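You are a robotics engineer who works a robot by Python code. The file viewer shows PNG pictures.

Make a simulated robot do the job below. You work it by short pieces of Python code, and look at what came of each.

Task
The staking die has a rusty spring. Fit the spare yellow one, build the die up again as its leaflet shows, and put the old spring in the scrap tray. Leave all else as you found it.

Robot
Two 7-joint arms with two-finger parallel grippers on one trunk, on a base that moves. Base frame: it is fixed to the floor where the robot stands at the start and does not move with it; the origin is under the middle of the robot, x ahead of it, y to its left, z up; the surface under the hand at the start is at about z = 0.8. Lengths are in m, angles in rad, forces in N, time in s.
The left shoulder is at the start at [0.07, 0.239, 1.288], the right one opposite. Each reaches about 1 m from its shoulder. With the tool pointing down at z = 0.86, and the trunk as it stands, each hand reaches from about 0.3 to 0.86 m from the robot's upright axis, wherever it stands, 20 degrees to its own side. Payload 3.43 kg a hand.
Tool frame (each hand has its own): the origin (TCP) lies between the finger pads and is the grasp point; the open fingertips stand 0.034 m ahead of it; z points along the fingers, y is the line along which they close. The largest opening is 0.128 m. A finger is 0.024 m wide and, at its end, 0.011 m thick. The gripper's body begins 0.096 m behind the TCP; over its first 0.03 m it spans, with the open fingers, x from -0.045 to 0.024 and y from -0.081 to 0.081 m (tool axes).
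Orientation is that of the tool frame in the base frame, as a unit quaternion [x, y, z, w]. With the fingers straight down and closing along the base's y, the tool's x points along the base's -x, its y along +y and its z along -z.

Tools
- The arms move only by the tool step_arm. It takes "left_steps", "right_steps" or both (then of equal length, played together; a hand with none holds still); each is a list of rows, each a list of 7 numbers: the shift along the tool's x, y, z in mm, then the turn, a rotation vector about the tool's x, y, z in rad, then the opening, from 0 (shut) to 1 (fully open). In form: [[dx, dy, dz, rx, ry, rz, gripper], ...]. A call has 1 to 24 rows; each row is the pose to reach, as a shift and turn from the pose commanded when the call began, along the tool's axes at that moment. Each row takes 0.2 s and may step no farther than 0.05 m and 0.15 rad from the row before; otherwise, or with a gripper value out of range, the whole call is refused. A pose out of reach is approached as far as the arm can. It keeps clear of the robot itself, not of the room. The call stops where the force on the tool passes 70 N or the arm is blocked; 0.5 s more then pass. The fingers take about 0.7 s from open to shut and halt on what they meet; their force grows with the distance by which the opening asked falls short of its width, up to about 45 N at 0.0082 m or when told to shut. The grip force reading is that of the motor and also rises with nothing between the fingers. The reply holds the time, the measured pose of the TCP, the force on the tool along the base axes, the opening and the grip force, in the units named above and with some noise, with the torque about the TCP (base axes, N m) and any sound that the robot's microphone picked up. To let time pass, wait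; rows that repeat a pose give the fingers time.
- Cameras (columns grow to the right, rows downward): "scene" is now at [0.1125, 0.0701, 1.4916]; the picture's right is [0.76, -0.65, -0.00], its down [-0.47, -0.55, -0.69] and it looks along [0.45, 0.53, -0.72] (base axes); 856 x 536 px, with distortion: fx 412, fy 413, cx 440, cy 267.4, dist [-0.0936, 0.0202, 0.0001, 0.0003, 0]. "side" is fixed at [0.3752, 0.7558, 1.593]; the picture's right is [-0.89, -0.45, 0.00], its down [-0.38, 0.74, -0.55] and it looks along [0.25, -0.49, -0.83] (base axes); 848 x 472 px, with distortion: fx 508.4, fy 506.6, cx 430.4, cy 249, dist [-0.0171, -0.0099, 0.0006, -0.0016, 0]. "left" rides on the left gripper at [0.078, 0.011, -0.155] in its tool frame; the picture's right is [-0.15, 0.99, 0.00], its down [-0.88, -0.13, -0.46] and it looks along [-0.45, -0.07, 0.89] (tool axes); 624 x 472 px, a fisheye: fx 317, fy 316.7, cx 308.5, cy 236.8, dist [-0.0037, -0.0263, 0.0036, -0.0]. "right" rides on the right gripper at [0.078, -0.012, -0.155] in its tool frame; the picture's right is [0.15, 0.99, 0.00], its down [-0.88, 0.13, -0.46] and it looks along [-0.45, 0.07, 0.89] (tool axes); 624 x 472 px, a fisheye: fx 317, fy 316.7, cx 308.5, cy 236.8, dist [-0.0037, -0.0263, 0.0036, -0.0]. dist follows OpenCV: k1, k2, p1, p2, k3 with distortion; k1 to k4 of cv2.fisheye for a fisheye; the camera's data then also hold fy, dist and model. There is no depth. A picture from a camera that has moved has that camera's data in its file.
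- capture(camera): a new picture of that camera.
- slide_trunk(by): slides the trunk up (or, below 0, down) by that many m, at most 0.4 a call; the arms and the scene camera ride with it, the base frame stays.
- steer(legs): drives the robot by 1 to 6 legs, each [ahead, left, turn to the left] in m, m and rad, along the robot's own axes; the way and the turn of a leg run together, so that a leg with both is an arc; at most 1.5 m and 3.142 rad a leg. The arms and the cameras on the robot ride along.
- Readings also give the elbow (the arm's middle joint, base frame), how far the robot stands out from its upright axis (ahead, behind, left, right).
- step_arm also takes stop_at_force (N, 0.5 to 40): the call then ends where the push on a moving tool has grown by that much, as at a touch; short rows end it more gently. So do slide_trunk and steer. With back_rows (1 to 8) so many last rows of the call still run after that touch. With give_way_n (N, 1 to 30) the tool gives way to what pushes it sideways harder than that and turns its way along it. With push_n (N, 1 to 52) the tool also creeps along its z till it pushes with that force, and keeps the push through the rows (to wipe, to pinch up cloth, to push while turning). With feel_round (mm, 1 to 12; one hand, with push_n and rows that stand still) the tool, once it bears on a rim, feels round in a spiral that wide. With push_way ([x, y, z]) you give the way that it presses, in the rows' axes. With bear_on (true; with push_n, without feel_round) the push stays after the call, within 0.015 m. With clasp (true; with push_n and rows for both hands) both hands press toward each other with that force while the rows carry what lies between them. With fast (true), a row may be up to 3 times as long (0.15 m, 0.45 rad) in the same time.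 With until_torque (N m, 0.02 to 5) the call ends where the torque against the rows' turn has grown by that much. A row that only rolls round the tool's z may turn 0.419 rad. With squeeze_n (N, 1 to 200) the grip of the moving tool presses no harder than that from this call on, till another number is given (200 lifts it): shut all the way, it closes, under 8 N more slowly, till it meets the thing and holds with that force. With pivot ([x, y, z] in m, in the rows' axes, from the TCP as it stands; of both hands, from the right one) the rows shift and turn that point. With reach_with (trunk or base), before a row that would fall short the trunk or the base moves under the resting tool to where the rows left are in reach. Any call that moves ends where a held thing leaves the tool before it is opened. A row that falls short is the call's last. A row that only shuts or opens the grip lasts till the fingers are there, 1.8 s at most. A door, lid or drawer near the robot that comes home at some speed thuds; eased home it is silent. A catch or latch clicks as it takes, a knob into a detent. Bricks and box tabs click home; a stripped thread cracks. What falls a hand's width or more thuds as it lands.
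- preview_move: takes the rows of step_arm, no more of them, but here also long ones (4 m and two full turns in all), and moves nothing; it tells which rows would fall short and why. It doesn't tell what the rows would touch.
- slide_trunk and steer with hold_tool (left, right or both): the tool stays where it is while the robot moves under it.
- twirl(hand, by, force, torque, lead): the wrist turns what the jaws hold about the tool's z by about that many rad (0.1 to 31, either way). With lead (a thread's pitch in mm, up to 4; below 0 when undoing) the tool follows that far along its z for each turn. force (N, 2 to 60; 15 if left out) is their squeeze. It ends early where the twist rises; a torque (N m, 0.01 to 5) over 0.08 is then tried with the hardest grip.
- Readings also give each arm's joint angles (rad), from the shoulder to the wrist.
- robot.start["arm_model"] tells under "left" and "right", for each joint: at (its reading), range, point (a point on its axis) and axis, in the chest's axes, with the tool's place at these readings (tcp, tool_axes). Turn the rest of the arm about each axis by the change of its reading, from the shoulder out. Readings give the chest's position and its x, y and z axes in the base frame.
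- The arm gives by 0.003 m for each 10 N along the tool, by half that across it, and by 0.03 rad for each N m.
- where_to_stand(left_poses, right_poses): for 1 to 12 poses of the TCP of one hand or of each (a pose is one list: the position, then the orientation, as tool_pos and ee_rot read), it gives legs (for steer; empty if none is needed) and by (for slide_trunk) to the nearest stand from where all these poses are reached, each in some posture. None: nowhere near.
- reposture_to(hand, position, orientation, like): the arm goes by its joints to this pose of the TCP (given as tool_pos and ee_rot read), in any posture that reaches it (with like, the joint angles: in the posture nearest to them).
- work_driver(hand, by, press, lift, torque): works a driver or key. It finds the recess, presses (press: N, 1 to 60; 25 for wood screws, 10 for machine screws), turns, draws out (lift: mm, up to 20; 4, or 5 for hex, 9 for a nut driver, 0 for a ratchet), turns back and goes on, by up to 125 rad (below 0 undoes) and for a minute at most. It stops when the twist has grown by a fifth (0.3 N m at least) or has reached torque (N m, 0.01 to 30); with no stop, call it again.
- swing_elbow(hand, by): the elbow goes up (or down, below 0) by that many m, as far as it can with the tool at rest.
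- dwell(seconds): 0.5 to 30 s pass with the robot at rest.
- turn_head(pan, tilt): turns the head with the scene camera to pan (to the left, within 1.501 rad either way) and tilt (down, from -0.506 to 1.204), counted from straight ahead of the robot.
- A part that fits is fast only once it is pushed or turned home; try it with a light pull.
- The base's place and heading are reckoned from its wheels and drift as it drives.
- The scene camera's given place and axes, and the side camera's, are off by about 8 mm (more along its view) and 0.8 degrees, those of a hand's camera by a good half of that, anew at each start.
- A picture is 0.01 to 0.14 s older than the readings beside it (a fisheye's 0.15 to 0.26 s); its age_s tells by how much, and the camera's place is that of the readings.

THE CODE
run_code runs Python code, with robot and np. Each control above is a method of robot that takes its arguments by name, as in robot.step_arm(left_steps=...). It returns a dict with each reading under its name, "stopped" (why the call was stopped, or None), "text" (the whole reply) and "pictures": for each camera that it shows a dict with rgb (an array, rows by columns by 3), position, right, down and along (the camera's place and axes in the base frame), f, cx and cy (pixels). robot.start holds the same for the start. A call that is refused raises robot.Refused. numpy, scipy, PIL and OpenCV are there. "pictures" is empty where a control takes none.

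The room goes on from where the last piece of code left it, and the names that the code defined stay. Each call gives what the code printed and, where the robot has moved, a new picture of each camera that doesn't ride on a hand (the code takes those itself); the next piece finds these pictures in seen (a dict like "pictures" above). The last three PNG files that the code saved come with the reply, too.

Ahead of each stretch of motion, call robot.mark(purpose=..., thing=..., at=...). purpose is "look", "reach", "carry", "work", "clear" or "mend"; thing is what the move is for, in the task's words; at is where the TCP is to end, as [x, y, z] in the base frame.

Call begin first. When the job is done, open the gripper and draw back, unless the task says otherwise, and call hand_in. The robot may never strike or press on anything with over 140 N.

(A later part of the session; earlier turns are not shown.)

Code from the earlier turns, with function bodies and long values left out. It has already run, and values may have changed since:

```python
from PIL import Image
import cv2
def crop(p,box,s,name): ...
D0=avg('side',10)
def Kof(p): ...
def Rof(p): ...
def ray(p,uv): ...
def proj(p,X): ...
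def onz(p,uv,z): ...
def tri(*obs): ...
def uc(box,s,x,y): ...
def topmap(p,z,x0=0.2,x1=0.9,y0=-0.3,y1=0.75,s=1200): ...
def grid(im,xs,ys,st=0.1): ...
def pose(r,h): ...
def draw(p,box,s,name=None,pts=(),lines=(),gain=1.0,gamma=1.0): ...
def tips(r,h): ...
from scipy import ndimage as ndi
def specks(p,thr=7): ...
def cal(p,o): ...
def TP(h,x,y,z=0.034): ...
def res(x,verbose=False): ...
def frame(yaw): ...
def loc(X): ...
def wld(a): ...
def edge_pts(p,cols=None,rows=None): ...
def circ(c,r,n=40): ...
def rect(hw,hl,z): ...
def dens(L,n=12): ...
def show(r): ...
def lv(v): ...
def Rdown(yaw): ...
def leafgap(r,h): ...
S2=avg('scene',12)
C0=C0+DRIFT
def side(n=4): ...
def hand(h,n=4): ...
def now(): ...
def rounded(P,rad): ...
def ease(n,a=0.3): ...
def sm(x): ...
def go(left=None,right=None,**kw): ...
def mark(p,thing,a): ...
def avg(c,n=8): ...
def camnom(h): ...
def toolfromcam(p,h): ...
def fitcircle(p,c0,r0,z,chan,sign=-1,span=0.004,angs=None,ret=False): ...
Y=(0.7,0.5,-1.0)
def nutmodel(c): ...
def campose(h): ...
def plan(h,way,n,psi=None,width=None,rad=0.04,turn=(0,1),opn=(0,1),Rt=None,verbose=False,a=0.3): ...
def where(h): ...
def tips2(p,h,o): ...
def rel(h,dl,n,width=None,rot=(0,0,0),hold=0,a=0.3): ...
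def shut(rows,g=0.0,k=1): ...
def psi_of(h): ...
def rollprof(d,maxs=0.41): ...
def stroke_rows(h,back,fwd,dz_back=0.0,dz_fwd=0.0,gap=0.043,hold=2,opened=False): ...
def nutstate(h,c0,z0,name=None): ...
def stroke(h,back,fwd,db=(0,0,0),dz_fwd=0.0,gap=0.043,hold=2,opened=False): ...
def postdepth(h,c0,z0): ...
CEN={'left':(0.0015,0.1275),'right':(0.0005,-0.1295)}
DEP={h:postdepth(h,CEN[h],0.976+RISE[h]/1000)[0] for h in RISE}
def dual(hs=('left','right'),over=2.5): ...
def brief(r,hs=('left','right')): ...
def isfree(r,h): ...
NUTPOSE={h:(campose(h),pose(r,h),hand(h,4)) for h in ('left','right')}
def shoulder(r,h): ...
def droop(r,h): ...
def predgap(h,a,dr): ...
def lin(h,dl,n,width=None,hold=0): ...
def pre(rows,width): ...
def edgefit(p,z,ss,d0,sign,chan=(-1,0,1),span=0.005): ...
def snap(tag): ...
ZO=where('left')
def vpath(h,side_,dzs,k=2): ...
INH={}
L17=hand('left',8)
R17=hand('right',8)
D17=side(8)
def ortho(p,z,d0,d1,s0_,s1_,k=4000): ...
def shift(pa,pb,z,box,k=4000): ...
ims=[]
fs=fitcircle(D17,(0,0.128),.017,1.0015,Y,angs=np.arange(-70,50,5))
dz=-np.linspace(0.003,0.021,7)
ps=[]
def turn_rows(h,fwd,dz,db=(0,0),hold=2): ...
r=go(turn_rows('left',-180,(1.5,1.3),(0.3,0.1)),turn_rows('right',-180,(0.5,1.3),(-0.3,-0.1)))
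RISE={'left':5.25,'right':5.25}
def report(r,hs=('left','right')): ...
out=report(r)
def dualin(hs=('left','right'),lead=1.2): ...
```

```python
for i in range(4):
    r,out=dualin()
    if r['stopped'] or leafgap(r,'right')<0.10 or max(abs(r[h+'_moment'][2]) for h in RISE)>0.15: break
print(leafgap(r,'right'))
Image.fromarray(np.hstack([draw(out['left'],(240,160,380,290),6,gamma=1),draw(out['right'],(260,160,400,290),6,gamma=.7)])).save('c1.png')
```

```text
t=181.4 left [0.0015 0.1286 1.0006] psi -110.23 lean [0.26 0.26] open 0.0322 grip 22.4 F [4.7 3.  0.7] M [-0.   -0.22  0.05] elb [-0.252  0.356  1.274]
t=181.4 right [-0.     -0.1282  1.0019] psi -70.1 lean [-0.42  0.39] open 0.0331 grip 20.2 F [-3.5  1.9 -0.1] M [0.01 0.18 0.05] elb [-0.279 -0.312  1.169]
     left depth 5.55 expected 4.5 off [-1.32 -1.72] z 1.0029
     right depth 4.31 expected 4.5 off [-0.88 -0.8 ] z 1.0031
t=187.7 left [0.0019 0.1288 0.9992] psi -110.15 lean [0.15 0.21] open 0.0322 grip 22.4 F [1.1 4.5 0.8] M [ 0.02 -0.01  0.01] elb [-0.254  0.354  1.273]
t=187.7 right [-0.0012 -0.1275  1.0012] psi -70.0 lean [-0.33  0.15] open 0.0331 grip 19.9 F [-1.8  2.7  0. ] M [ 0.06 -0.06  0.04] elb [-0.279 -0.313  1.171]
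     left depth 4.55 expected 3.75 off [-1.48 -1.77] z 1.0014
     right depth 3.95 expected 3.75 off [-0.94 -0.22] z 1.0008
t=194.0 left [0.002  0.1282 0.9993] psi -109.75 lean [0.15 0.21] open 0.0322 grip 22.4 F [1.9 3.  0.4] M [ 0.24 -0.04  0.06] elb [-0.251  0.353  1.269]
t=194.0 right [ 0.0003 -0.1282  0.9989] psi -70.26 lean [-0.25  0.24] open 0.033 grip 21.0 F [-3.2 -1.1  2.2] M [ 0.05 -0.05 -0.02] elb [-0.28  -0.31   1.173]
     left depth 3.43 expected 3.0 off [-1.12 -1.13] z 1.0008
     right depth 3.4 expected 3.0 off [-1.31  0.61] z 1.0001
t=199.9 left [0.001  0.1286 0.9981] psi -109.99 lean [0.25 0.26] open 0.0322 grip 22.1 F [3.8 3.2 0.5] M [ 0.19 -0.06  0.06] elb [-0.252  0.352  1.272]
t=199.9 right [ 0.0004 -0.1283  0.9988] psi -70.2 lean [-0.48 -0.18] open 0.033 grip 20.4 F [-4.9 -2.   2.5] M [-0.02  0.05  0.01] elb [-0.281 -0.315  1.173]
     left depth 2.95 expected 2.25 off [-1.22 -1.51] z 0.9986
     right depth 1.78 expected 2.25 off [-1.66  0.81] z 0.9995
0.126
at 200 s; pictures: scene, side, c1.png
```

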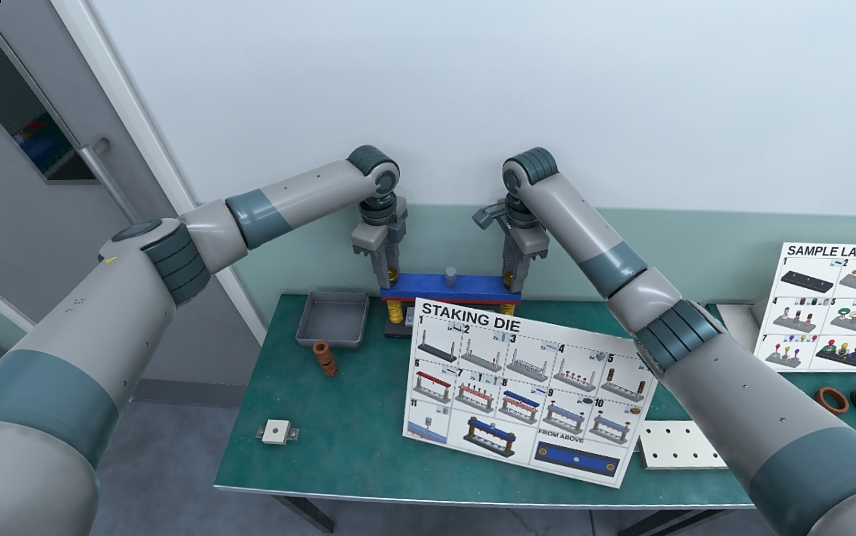

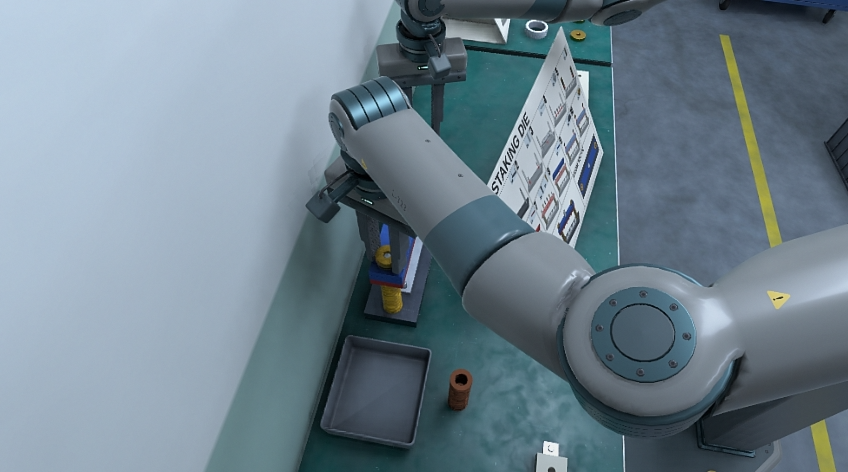

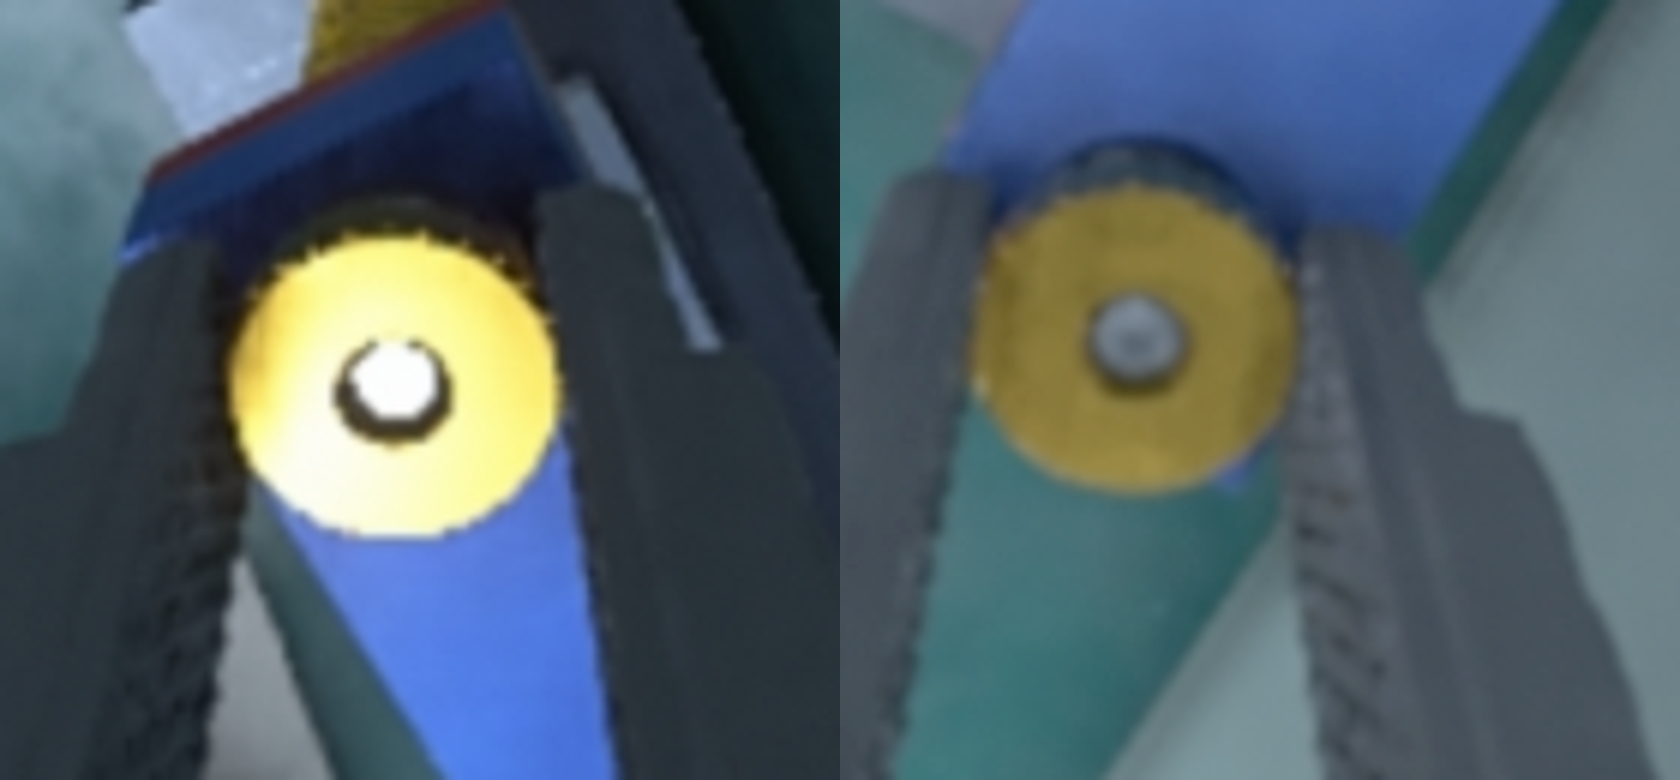

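```python
for i in range(2):
    r,out=dualin()
    if r['stopped'] or leafgap(r,'right')<0.10 or max(abs(r[h+'_moment'][2]) for h in RISE)>0.15: break
Image.fromarray(np.hstack([draw(out['left'],(240,160,380,290),6,gamma=1),draw(out['right'],(260,160,400,290),6,gamma=.7)])).save('c1.png')
```

```text
t=206.8 left [0.0023 0.1274 0.9998] psi -110.56 lean [0.15 0.21] open 0.0324 grip 18.7 F [2.5 3.6 1. ] M [-0.01 -0.03  0.02] elb [-0.253  0.353  1.274]
t=206.8 right [ 0.0007 -0.1297  0.9999] psi -70.26 lean [-0.24 -0.09] open 0.0325 grip 18.6 F [-2.6 -1.2  2.4] M [ 0.03 -0.03  0.03] elb [-0.277 -0.313  1.172]
     left depth 1.73 expected 1.5 off [-1.15 -1.13] z 1.0003
     right depth 1.48 expected 1.5 off [-1.5  0.7] z 1.0
t=213.2 left [0.0013 0.1275 0.9969] psi -110.07 lean [0.15 0.21] open 0.0323 grip 21.5 F [-1.8  3.3  0.2] M [0.01 0.01 0.04] elb [-0.255  0.353  1.274]
t=213.2 right [-0.0005 -0.1285  0.9979] psi -69.95 lean [0.07 0.25] open 0.0325 grip 21.7 F [ 2.2 -2.5  1.4] M [0.02 0.   0.02] elb [-0.281 -0.317  1.172]
     left depth 0.92 expected 0.75 off [-0.89  0.07] z 0.9976
     right depth 1.12 expected 0.75 off [-1.34  0.91] z 0.9975
at 213 s; pictures: scene, side, c1.png
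```

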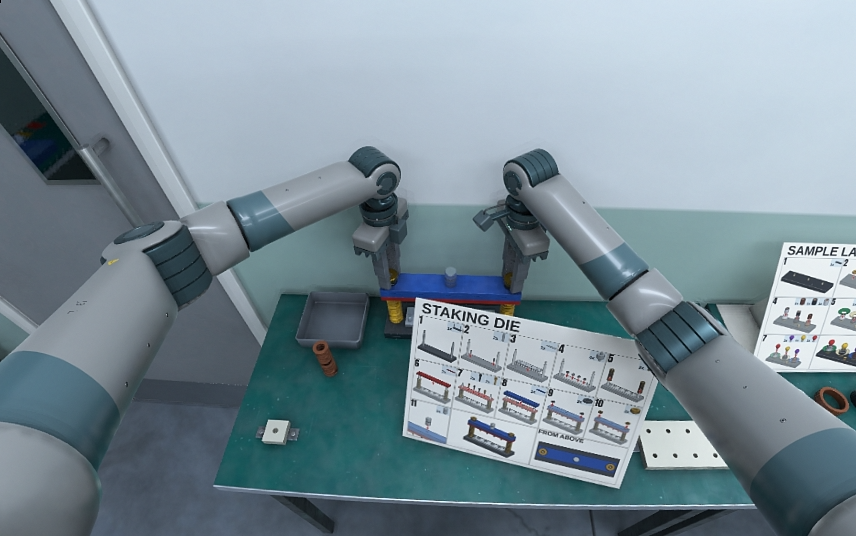

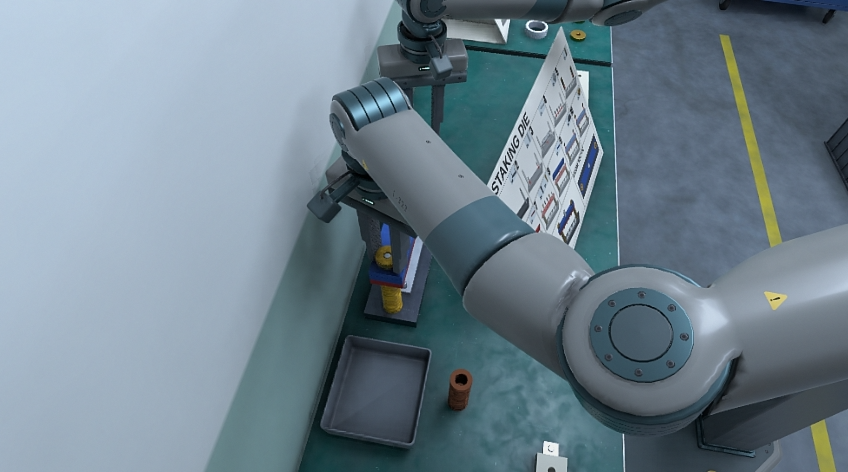

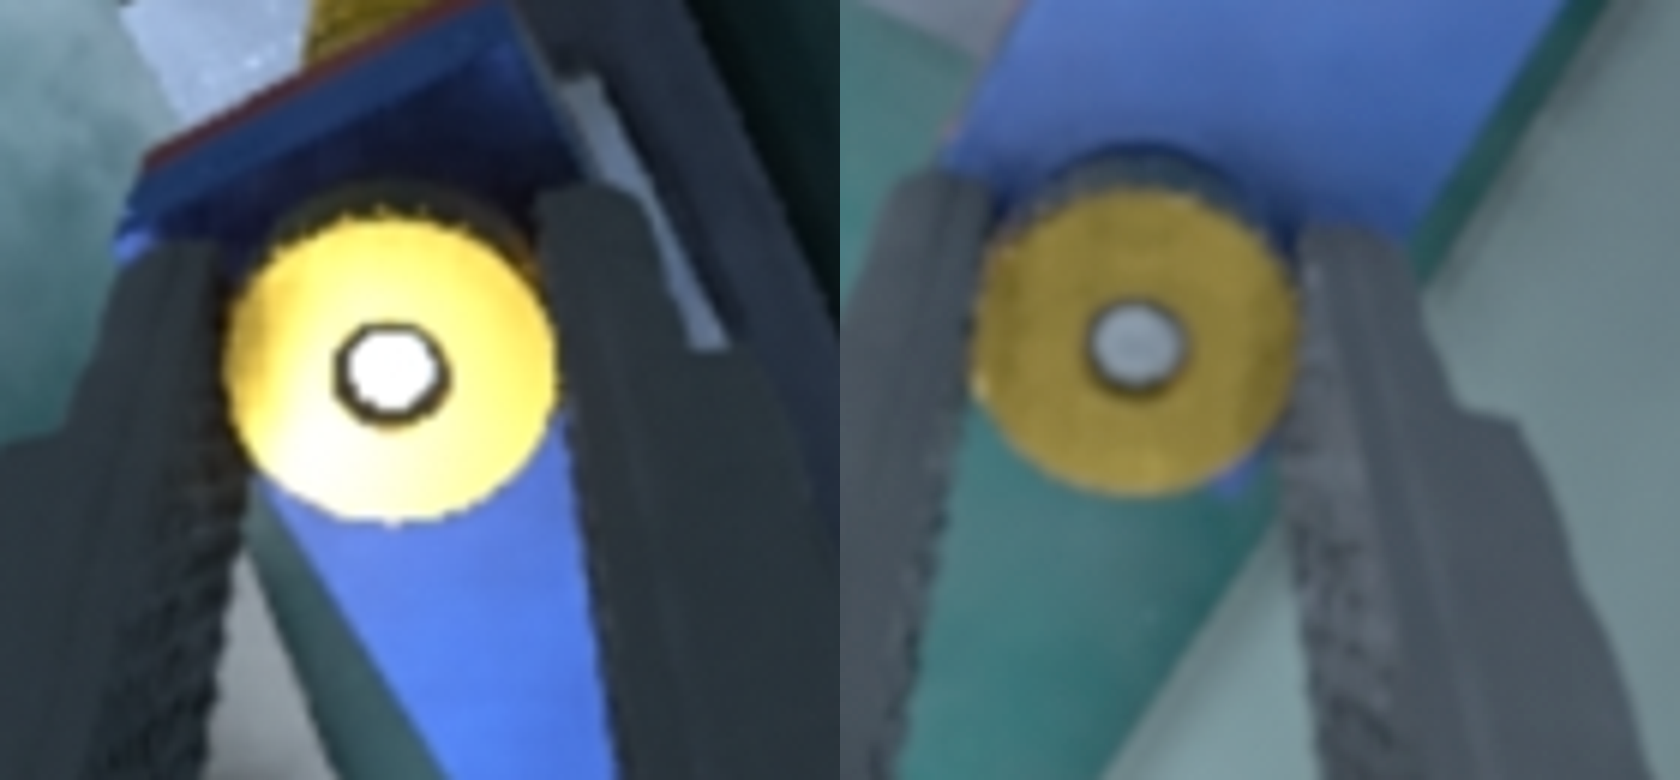

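```python
def regrip_rows(h,back,db=(0,0,0)):
    rows=stroke(h,back,-10,db,0); k=[i for i,x in enumerate(rows) if x[6]==0.0][0]; return rows[:k+1]
def corr(h):
    F=lv(now()[h+'_ft_force']); z=loc(campose(h)[0])[2]
    return np.r_[np.clip(F[:2]*0.05,-.3,.3),np.clip((0.9980+max(RISE[h],0)/1000-z)*1000*0.7,-1,1)]
def slowturn(h,deg,lead=0.9,step=0.27):
    f=np.radians(deg); n=int(np.ceil(f/step))
    return [[0,0,float(lead*deg/180*(k+1)/n),0,0,float(f*(k+1)/n),0.0] for k in range(n)]
r=go(regrip_rows('left',180,corr('left')),regrip_rows('right',180,corr('right')),squeeze_n=30)
r=go(slowturn('left',180),slowturn('right',180),until_torque=0.3)
for h in RISE: RISE[h]=0.1
out=report(r)
```

```text
t=216.7 left [-0.0001  0.1267  0.9984] psi 69.93 lean [-0.31 -0.16] open 0.0323 grip 26.7 F [-3.4  0.1  2.1] M [ 0.04 -0.03 -0.01] elb [-0.274  0.328  1.206]
t=216.7 right [ 0.001  -0.1303  0.9995] psi 109.9 lean [-0.24 -0.09] open 0.0324 grip 26.4 F [ 2.  -1.1 -0.3] M [ 0.06 -0.01  0.05] elb [-0.247 -0.364  1.25 ]
t=219.9 left [0.0005 0.1273 0.9964] psi -110.4 lean [0.15 0.21] open 0.0323 grip 26.5 F [-0.5  1.8  0.5] M [-0.01 -0.05  0.01] elb [-0.254  0.351  1.27 ]
t=219.9 right [ 0.0001 -0.1287  0.9993] psi -69.74 lean [0.07 0.25] open 0.0324 grip 26.4 F [0.4 0.7 3. ] M [ 0.04 -0.02  0.06] elb [-0.279 -0.317  1.174]
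     left depth 0.38 expected 0.1 off [-0.67 -0.11] z 0.9964
     right depth -0.15 expected 0.1 off [-0.88 -0.13] z 0.9985
at 220 s; pictures: scene, side
```

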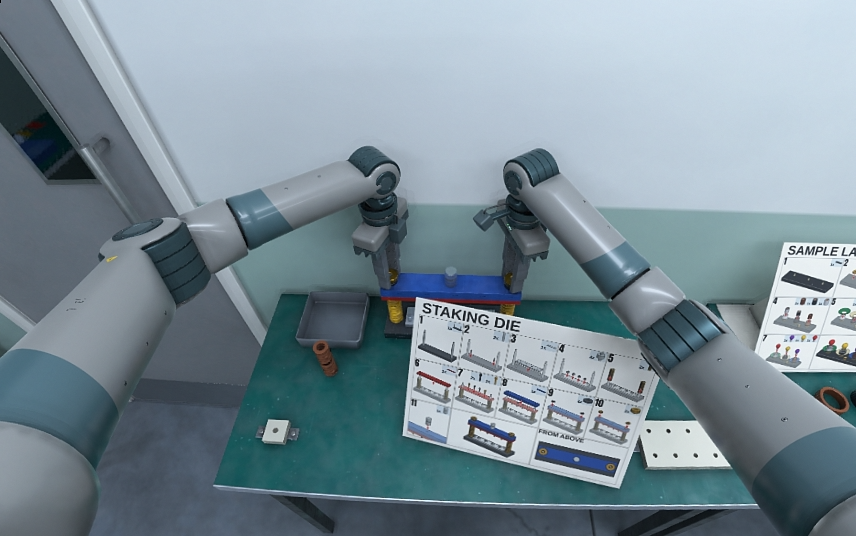

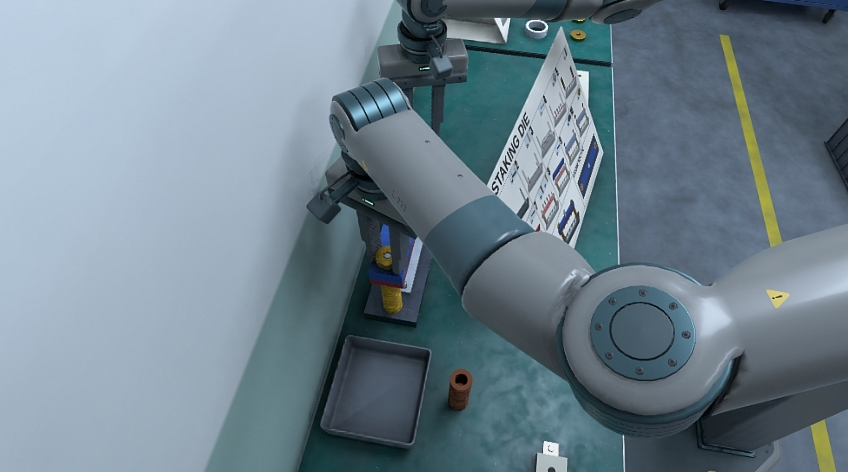

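```python
r=go(regrip_rows('left',180,corr('left')),regrip_rows('right',180,corr('right')),squeeze_n=35)
mark('work','left knurled nut',(0.001,0.127,0.997))
r=go(slowturn('left',180,lead=0.6,step=0.2),None,until_torque=0.4)
mark('work','right knurled nut',(0.0,-0.129,0.997))
r=go(None,slowturn('right',180,lead=0.6,step=0.2),until_torque=0.4)
for h in RISE: RISE[h]=0.0
out=report(r); brief(r)
Image.fromarray(np.hstack([draw(out['left'],(240,160,380,290),6,gamma=1),draw(out['right'],(260,160,400,290),6,gamma=1)])).save('c1.png')
```

```text
t=223.5 left [0.0003 0.1264 0.9971] psi 69.93 lean [-0.15 -0.21] open 0.0324 grip 31.2 F [-2.6  0.2  0.8] M [-0.14 -0.05  0.01] elb [-0.275  0.327  1.204]
t=223.5 right [-0.     -0.1293  0.9968] psi 110.05 lean [-0.24 -0.09] open 0.0324 grip 31.6 F [1.8 0.  0.9] M [ 0.02 -0.1   0.03] elb [-0.249 -0.365  1.25 ]
STOPPED: stopped in row 6 (left hand): the torque grew by the amount asked; the commanded pose is now the measured one
  > stopped in row 6 (left hand): the torque grew by the amount asked; the commanded pose is now the measured one
t=225.2 left [0.0009 0.1274 0.9972] psi 20.52 lean [-0.46 -0.02] open 0.0326 grip 31.6 F [0.2 2.  0.1] M [-0.01 -0.01 -0.51] elb [-0.264  0.338  1.23 ]
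STOPPED: stopped in row 5 (right hand): the torque grew by the amount asked; the commanded pose is now the measured one
  > stopped in row 5 (right hand): the torque grew by the amount asked; the commanded pose is now the measured one
t=226.8 right [ 0.0001 -0.1288  0.9967] psi 68.79 lean [-0.31 -0.15] open 0.0323 grip 31.4 F [-1.   0.6  0.3] M [-0.03 -0.   -0.45] elb [-0.253 -0.36   1.23 ]
     left depth 0.08 expected 0.0 off [-0.77 -0.72] z 0.9971
     right depth 0.17 expected 0.0 off [ 0.3  -1.59] z 0.9965
STOPPED: stopped in row 5 (right hand): the torque grew by the amount asked; the commanded pose is now the measured one
  > stopped in row 5 (right hand): the torque grew by the amount asked; the commanded pose is now the measured one
t=226.8 left [0.0009 0.1274 0.9972] psi 21.24 lean [-0.22 -0.12] open 0.0323 grip 30.5 F [-1.   1.5  0.7] M [0.24 0.19 0.01] elb [-0.268  0.336  1.229]
t=226.8 right [ 0.0001 -0.1288  0.9967] psi 68.79 lean [-0.31 -0.15] open 0.0323 grip 31.4 F [-1.   0.6  0.3] M [-0.03 -0.   -0.45] elb [-0.253 -0.36   1.23 ]
at 227 s; pictures: scene, side, c1.png
```

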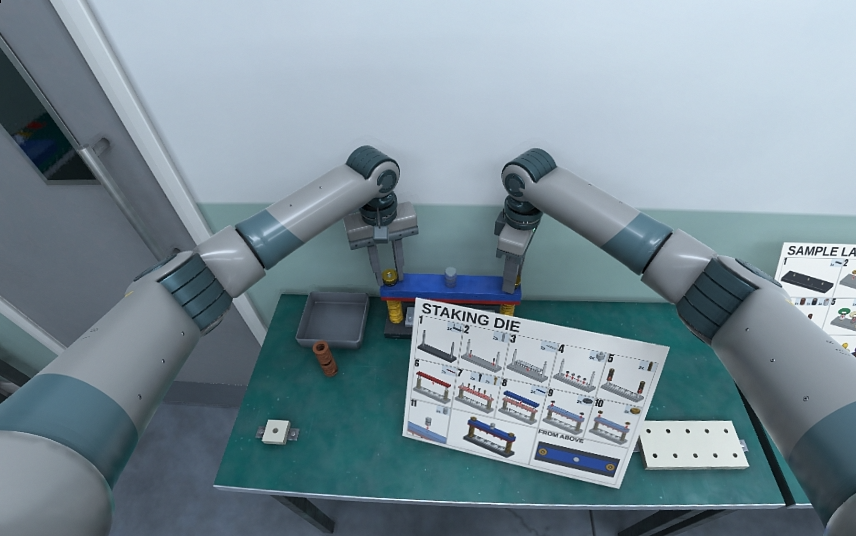

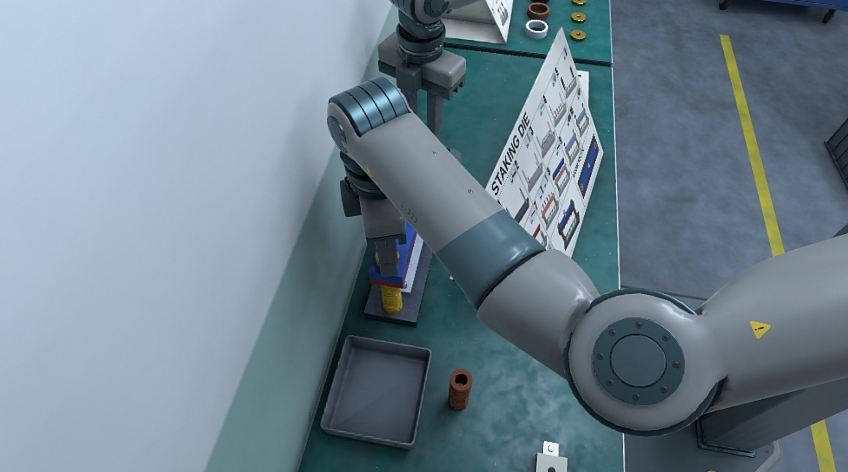

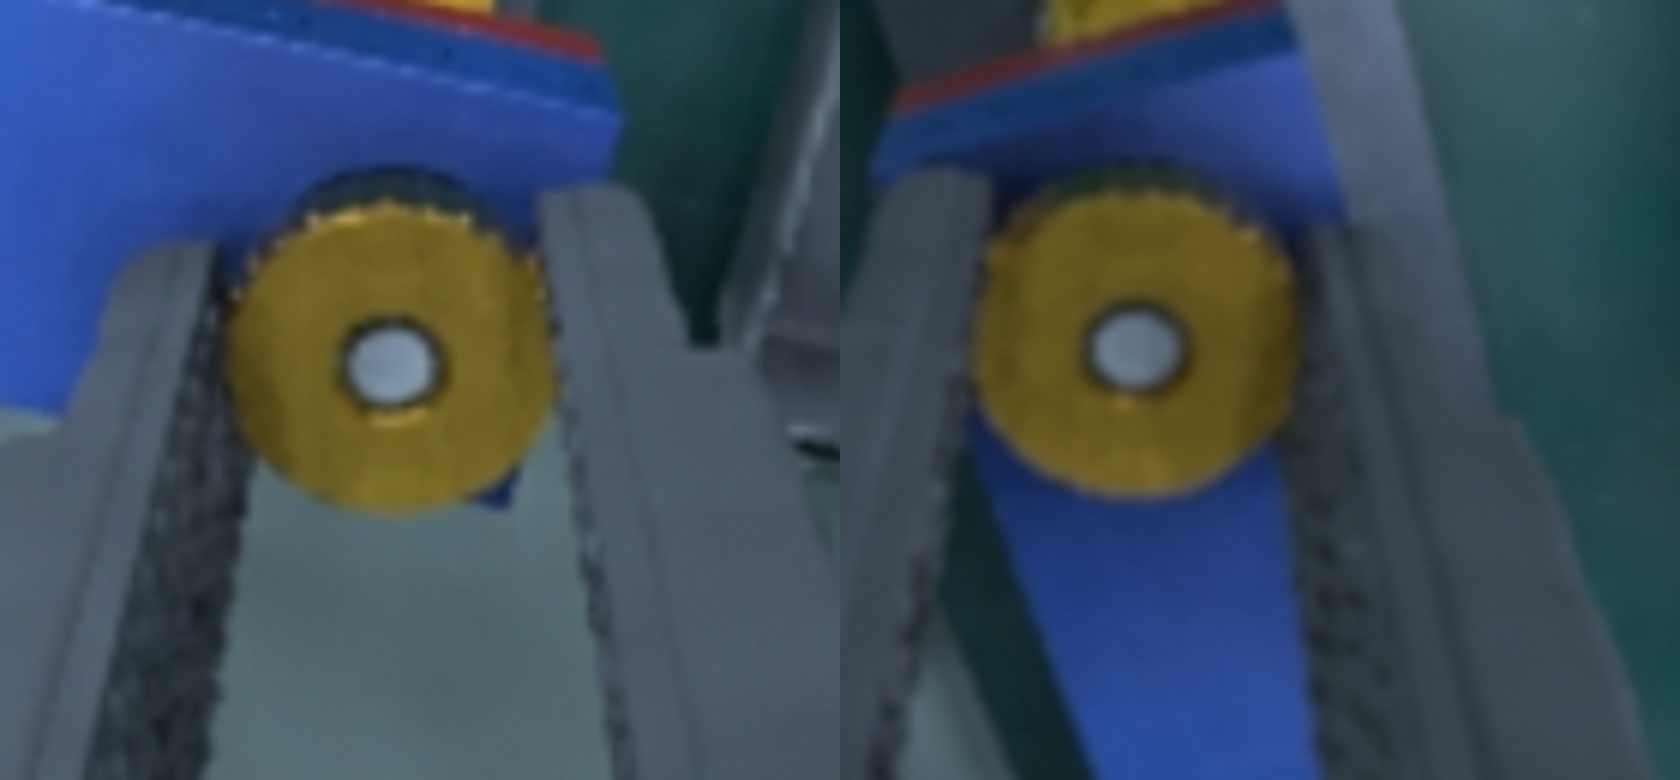

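```python
def nudge(a,n=2,hold=2): return [[0,0,0,0,0,a*(k+1)/n,0.0] for k in range(n)]+[[0,0,0,0,0,a,0.0]]*hold
mark('work','knurled nuts of the staking die',(0.001,0.127,0.997))
r=go(nudge(0.025),nudge(0.03))
```

```text
t=227.6 left [0.0012 0.1276 0.9972] psi 20.26 lean [-0.45 -0.13] open 0.0324 grip 30.8 F [-1.  -1.5  0.9] M [-0.03  0.02  0.35] elb [-0.27   0.337  1.228]
t=227.6 right [-0.     -0.1289  0.9967] psi 69.12 lean [-0.31  0.1 ] open 0.0323 grip 31.7 F [2.5 2.3 0.3] M [-0.07 -0.16  0.14] elb [-0.255 -0.36   1.232]
at 228 s; pictures: scene, side
```

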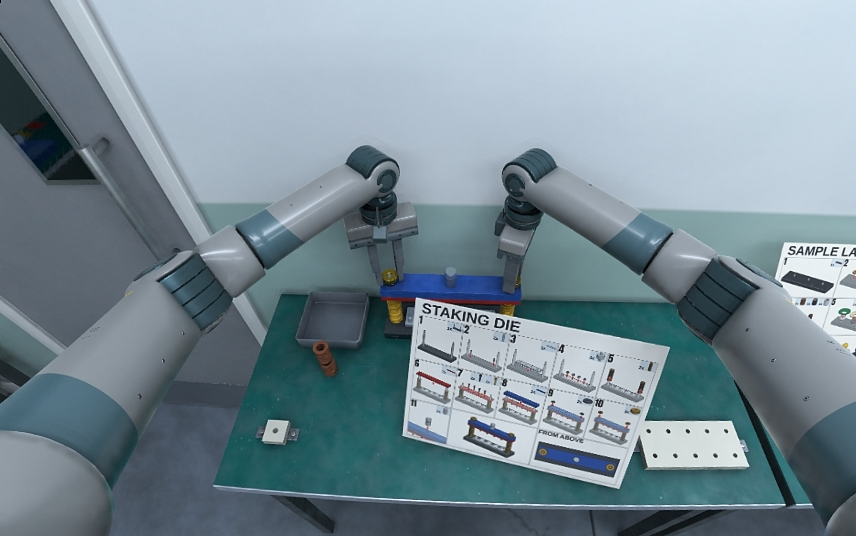

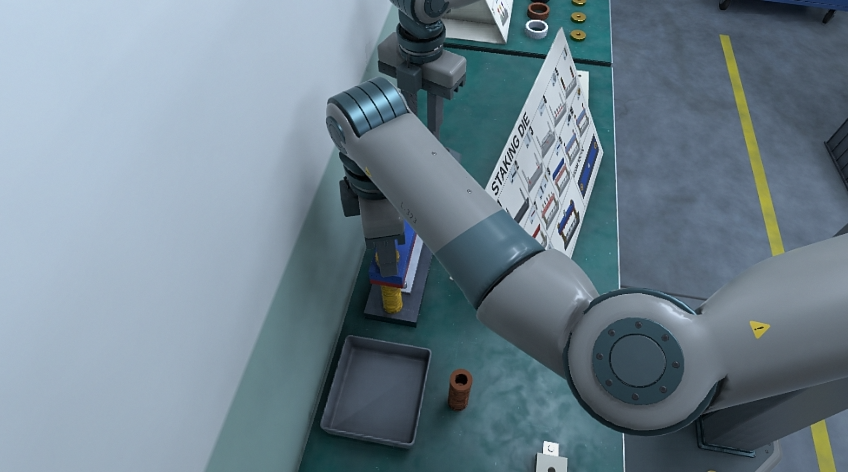

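```python
for i in range(4):
    need={h:0.62-now()[h+'_moment'][2] for h in RISE}
    todo={h:float(np.clip(v*0.075,0.02,0.045)) for h,v in need.items() if v>0.08}
    if not todo: break
    r=go(*[nudge(todo[h]) if h in todo else None for h in ('left','right')])
    if r['stopped']: break
brief(r)
```

```text
t=228.5 left [0.0013 0.1275 0.9972] psi 19.18 lean [-0.68 -0.13] open 0.0323 grip 30.6 F [-2.4 -1.1 -0.9] M [-0.04  0.02  0.41] elb [-0.267  0.335  1.229]
t=228.5 right [-0.0001 -0.1293  0.9967] psi 67.25 lean [-0.15  0.05] open 0.0327 grip 31.5 F [ 2.5 -0.6 -0.5] M [ 0.01 -0.1   0.5 ] elb [-0.254 -0.359  1.229]
t=229.6 left [0.0013 0.1275 0.9972] psi 18.34 lean [-0.11 -0.  ] open 0.0323 grip 30.7 F [ 1.2  0.9 -0.1] M [-0.24 -0.11  0.35] elb [-0.267  0.335  1.229]
t=229.6 right [-0.0001 -0.1292  0.9967] psi 66.2 lean [-0.26  0.01] open 0.0321 grip 31.9 F [-1.7 -0.7  0.1] M [0.04 0.02 0.52] elb [-0.255 -0.362  1.228]
t=230.5 left [0.0012 0.1274 0.9972] psi 17.25 lean [-0.34 -0.  ] open 0.0328 grip 31.2 F [ 1.5  2.9 -1.5] M [ 0.07 -0.01  0.52] elb [-0.266  0.341  1.231]
t=230.5 right [-0.     -0.129   0.9967] psi 64.98 lean [-0.36 -0.04] open 0.0324 grip 31.6 F [-0.4 -2.4  0. ] M [-0.03 -0.02  0.53] elb [-0.255 -0.356  1.229]
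t=231.9 left [0.0009 0.1273 0.9972] psi 15.84 lean [-0.34  0.  ] open 0.0328 grip 31.6 F [ 2.1 -0.3  0.1] M [-0.2   0.    0.41] elb [-0.265  0.338  1.23 ]
t=231.9 right [ 0.0001 -0.129   0.9967] psi 63.35 lean [-0.32 -0.14] open 0.0324 grip 31.4 F [-1.6 -0.2  0.8] M [-0.18 -0.19  0.29] elb [-0.254 -0.355  1.226]
t=231.9 left [0.0009 0.1273 0.9972] psi 15.84 lean [-0.34  0.  ] open 0.0328 grip 31.6 F [ 2.1 -0.3  0.1] M [-0.2   0.    0.41] elb [-0.265  0.338  1.23 ]
t=231.9 right [ 0.0001 -0.129   0.9967] psi 63.35 lean [-0.32 -0.14] open 0.0324 grip 31.4 F [-1.6 -0.2  0.8] M [-0.18 -0.19  0.29] elb [-0.254 -0.355  1.226]
at 232 s; pictures: scene, side
```

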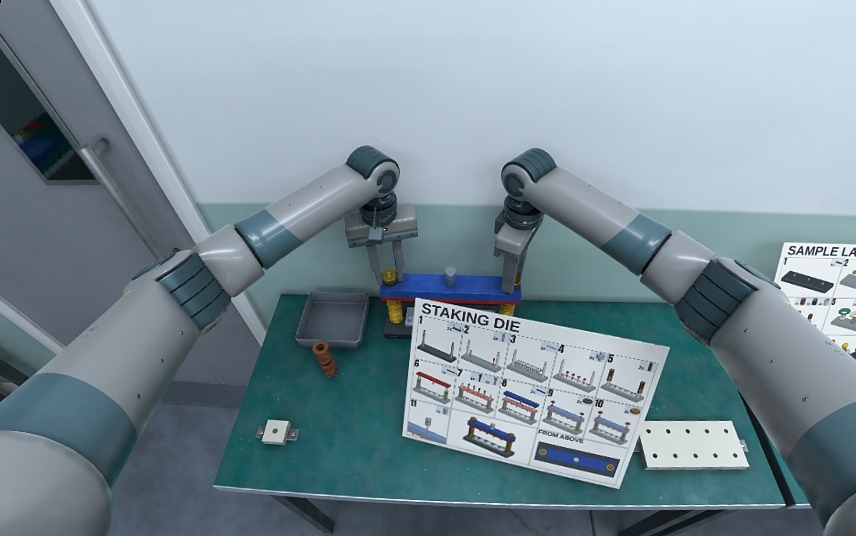

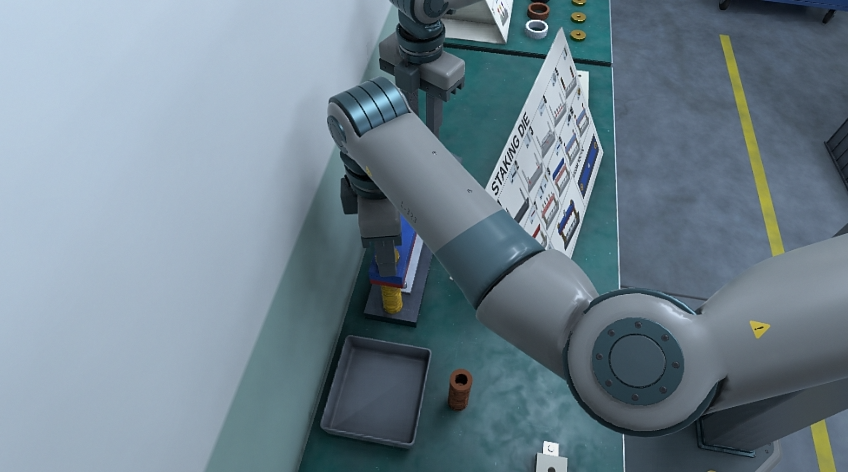

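```python
def rim(p,h,rr=(0.0160,0.0185),z=0.976):
    c=fitcircle(p,CEN[h],.017,z,Y)[0]; a=np.radians(np.arange(90,330,0.25)); rs=np.linspace(0.014,0.021,60)
    A,R_=np.meshgrid(a,rs); uv=proj(p,wld(np.c_[c[0]+(R_*np.cos(A)).ravel(),c[1]+(R_*np.sin(A)).ravel(),np.full(A.size,z)])).astype(np.float32)
    return cv2.remap(p['rgb'],uv[:,0].reshape(A.shape),uv[:,1].reshape(A.shape),cv2.INTER_CUBIC)
nowp={h:hand(h,10) for h in RISE}
ims=[rim(out['left'],'left'),rim(nowp['left'],'left'),rim(out['right'],'right'),rim(nowp['right'],'right')]
im=np.vstack(ims); im=(255*(im/255.)**0.7).astype(np.uint8); Image.fromarray(cv2.resize(im,None,fx=1.7,fy=3,interpolation=cv2.INTER_CUBIC)).save('c1.png')
a=np.arange(90,330,0.25)
for im,(lo,hi) in zip(ims,[(150,245),(150,245),(200,295),(200,295)]):
    v=im[22:34,:,0].astype(float).mean(0); m=(a>lo)&(a<hi); v=(v-ndi.gaussian_filter1d(v,24))[m]*np.hanning(m.sum())
    ks=np.arange(20,60); sp=np.array([np.sum(v*np.exp(-1j*k*np.radians(a[m]))) for k in ks]); k=ks[abs(sp).argmax()]
    print('teeth',k,[ (kk,round(abs(sp[kk-20])),round(float(np.degrees(-np.angle(sp[kk-20]))/kk),2)) for kk in (32,36,40)])
```

```text
teeth 28 [(32, 556, 3.43), (36, 309, -1.58), (40, 103, -3.22)]
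teeth 28 [(32, 851, 3.54), (36, 345, -1.17), (40, 429, 2.05)]
teeth 29 [(32, 399, 3.03), (36, 16, 1.33), (40, 36, -1.51)]
teeth 29 [(32, 493, 0.69), (36, 19, -1.94), (40, 69, -0.97)]
at 232 s; pictures: c1.png
```

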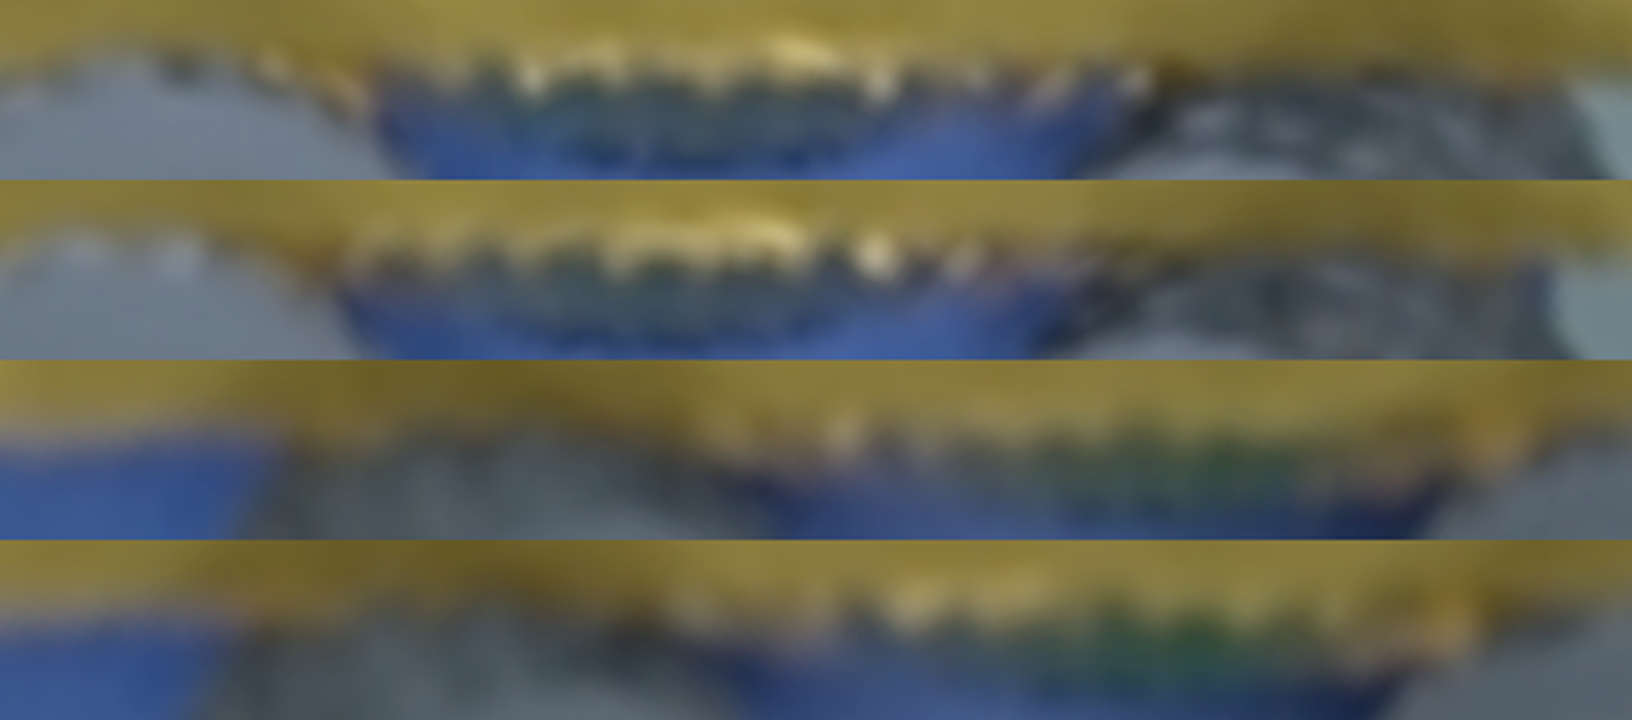

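```python
rows=[[0,0,0,0,0,0,0.0]]+[[0,0,0,0,0,a,0.0] for a in (0.03,0.06,0.09)]+[[0,0,-2.0,0,0,0.10,0.0]]*3
r=go(rows,[list(x) for x in rows],squeeze_n=200)
p2={h:hand(h,10) for h in RISE}
ims=[rim(nowp['left'],'left'),rim(p2['left'],'left'),rim(nowp['right'],'right'),rim(p2['right'],'right')]
for im,(lo,hi) in zip(ims,[(145,240),(145,240),(195,290),(195,290)]):
    v=im[22:34,:,0].astype(float).mean(0); m=(a>lo)&(a<hi); v=(v-ndi.gaussian_filter1d(v,24))[m]*np.hanning(m.sum())
    s=np.sum(v*np.exp(-1j*28*np.radians(a[m]))); print(round(abs(s)),round(float(np.degrees(-np.angle(s))/28),2))
out=report(r)
im=np.vstack(ims); im=(255*(im/255.)**0.7).astype(np.uint8); Image.fromarray(cv2.resize(im,None,fx=1.7,fy=3,interpolation=cv2.INTER_CUBIC)).save('c1.png')
```

```text
t=233.4 left [0.0007 0.1274 0.9972] psi 10.83 lean [-0.24 -0.33] open 0.0328 grip 45.0 F [ 2.7 -1.3 -4.5] M [-0.11 -0.01  0.73] elb [-0.266  0.342  1.229]
t=233.4 right [ 0.0001 -0.129   0.9967] psi 58.37 lean [-0.36 -0.02] open 0.0322 grip 44.4 F [-3.   0.5 -1.9] M [0.1  0.05 0.62] elb [-0.254 -0.356  1.228]
1482 0.62
1207 -4.22
685 4.57
758 0.05
     left depth -0.1 expected 0.0 off [-0.93 -0.65] z 0.9967
     right depth -0.16 expected 0.0 off [-0.23 -1.79] z 0.9962
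at 233 s; pictures: scene, side, c1.png
```

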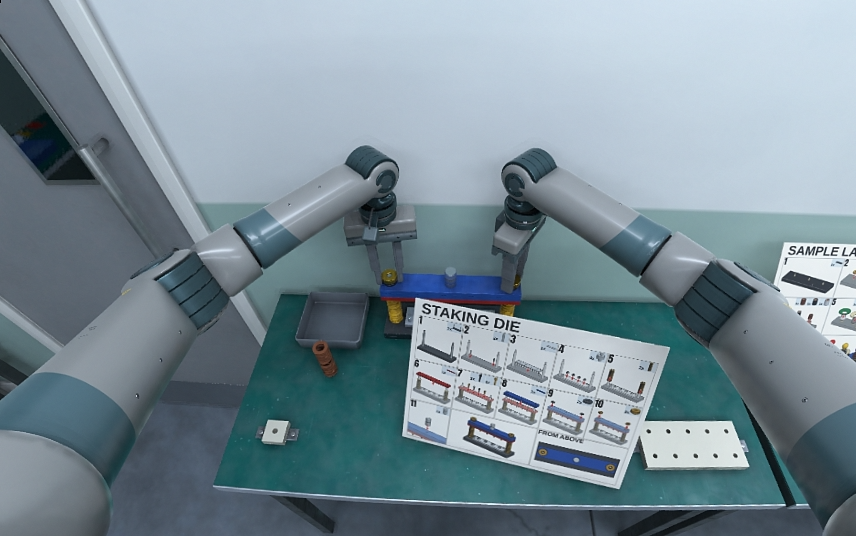

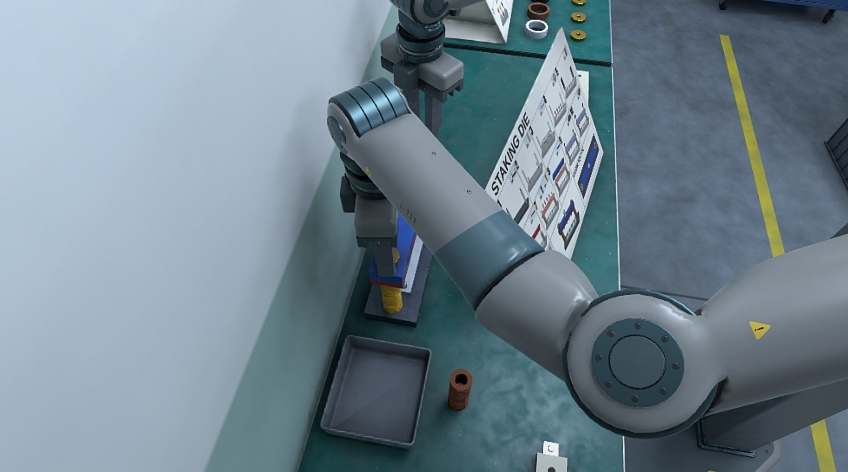

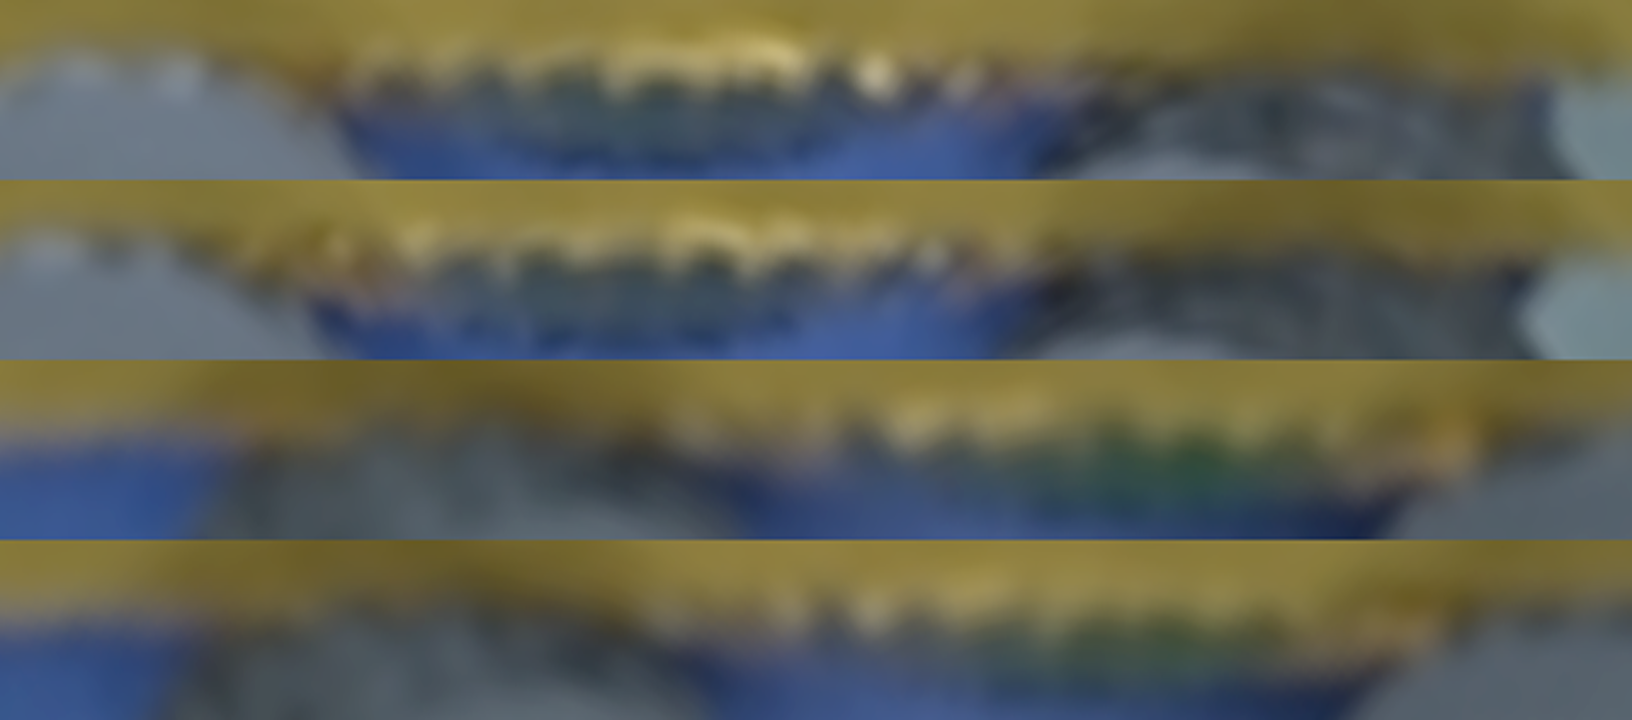

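```python
mark('clear','knurled nuts of the staking die',(0.0,0.127,1.04))
g=0.047/0.128
r=go([[0,0,0,0,0,0,g]],[[0,0,0,0,0,0,g]])
tl=loc(campose('left')[0]); tr=loc(campose('right')[0])
lrows=plan('left',[(tl[0],tl[1],1.045),(ZO[0],ZO[1],1.02),(ZO[0],ZO[1],0.882)],14,psi=0,width=0.048,rad=[0.022,0.07],turn=(0.1,0.7))
rrows=plan('right',[(tr[0],tr[1],1.07),(-0.06,-0.24,1.12)],11,width=0.09,rad=0.04,opn=(0.5,1))
rrows=rrows+[rrows[-1]]*(len(lrows)-len(rrows))
mark('reach','rusty spring',(ZO[0],ZO[1],0.882))
r=go(lrows,rrows); tl=where('left')
L20=hand('left',6); f=fitcircle(L20,tl[:2],.016,0.898,(1,0,-1),angs=np.arange(-70,71,5)); print(f,(f[0]-tl)*1000)
draw(L20,(0,0,624,472),2,'c1.png',gamma=.8,lines=[proj(L20,wld(circ(f[0],.016)))])
D20=side(8); S20=avg('scene',8)
Image.fromarray(np.hstack([draw(q,(360,115,450,330),6,gamma=.7) for q in (D0,D20)])).save('c2.png')
Image.fromarray(np.vstack([draw(q,(370,255,540,335),8,gamma=.8) for q in (S2,S20)])).save('c3.png')
```

```text
t=235.7 left [0.0008 0.1278 0.9965] psi 10.86 lean [-0.35 -0.21] open 0.0474 grip 0.1 F [-0.1  0.5  0.4] M [-0.04  0.03  0.02] elb [-0.266  0.338  1.232]
t=235.7 right [ 0.0003 -0.1296  0.9976] psi 57.07 lean [-0.58 -0.09] open 0.0476 grip 0.1 F [-0.2 -0.4  0.1] M [0.   0.01 0.  ] elb [-0.255 -0.356  1.224]
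left len 0.346 max step mm 35.0 rad 0.032
right len 0.198 max step mm 25.5 rad 0.0
t=239.7 left [-0.1283  0.268   0.8828] psi -1.62 lean [0.24 0.08] open 0.0474 grip 0.2 F [ 0.2 -0.8  0.4] M [-0.02 -0.    0.01] elb [-0.392  0.478  1.186]
t=239.7 right [-0.0601 -0.2413  1.1195] psi 57.07 lean [-0.32 -0.12] open 0.0894 grip 0.1 F [-0.3 -0.2 -1.2] M [0.01 0.01 0.  ] elb [-0.282 -0.493  1.298]
   cam-derived left [-0.1261  0.2687  0.8842] psi -1.6 z lean (n,s) deg [0.24 0.18]
(array([-0.1283,  0.2685,  0.898 ]), np.float64(0.019214512803851013), np.float64(0.40100233962956155)) [-2.11   -0.1621 13.8197]
at 240 s; pictures: scene, side, c1.png, c2.png, c3.png
```

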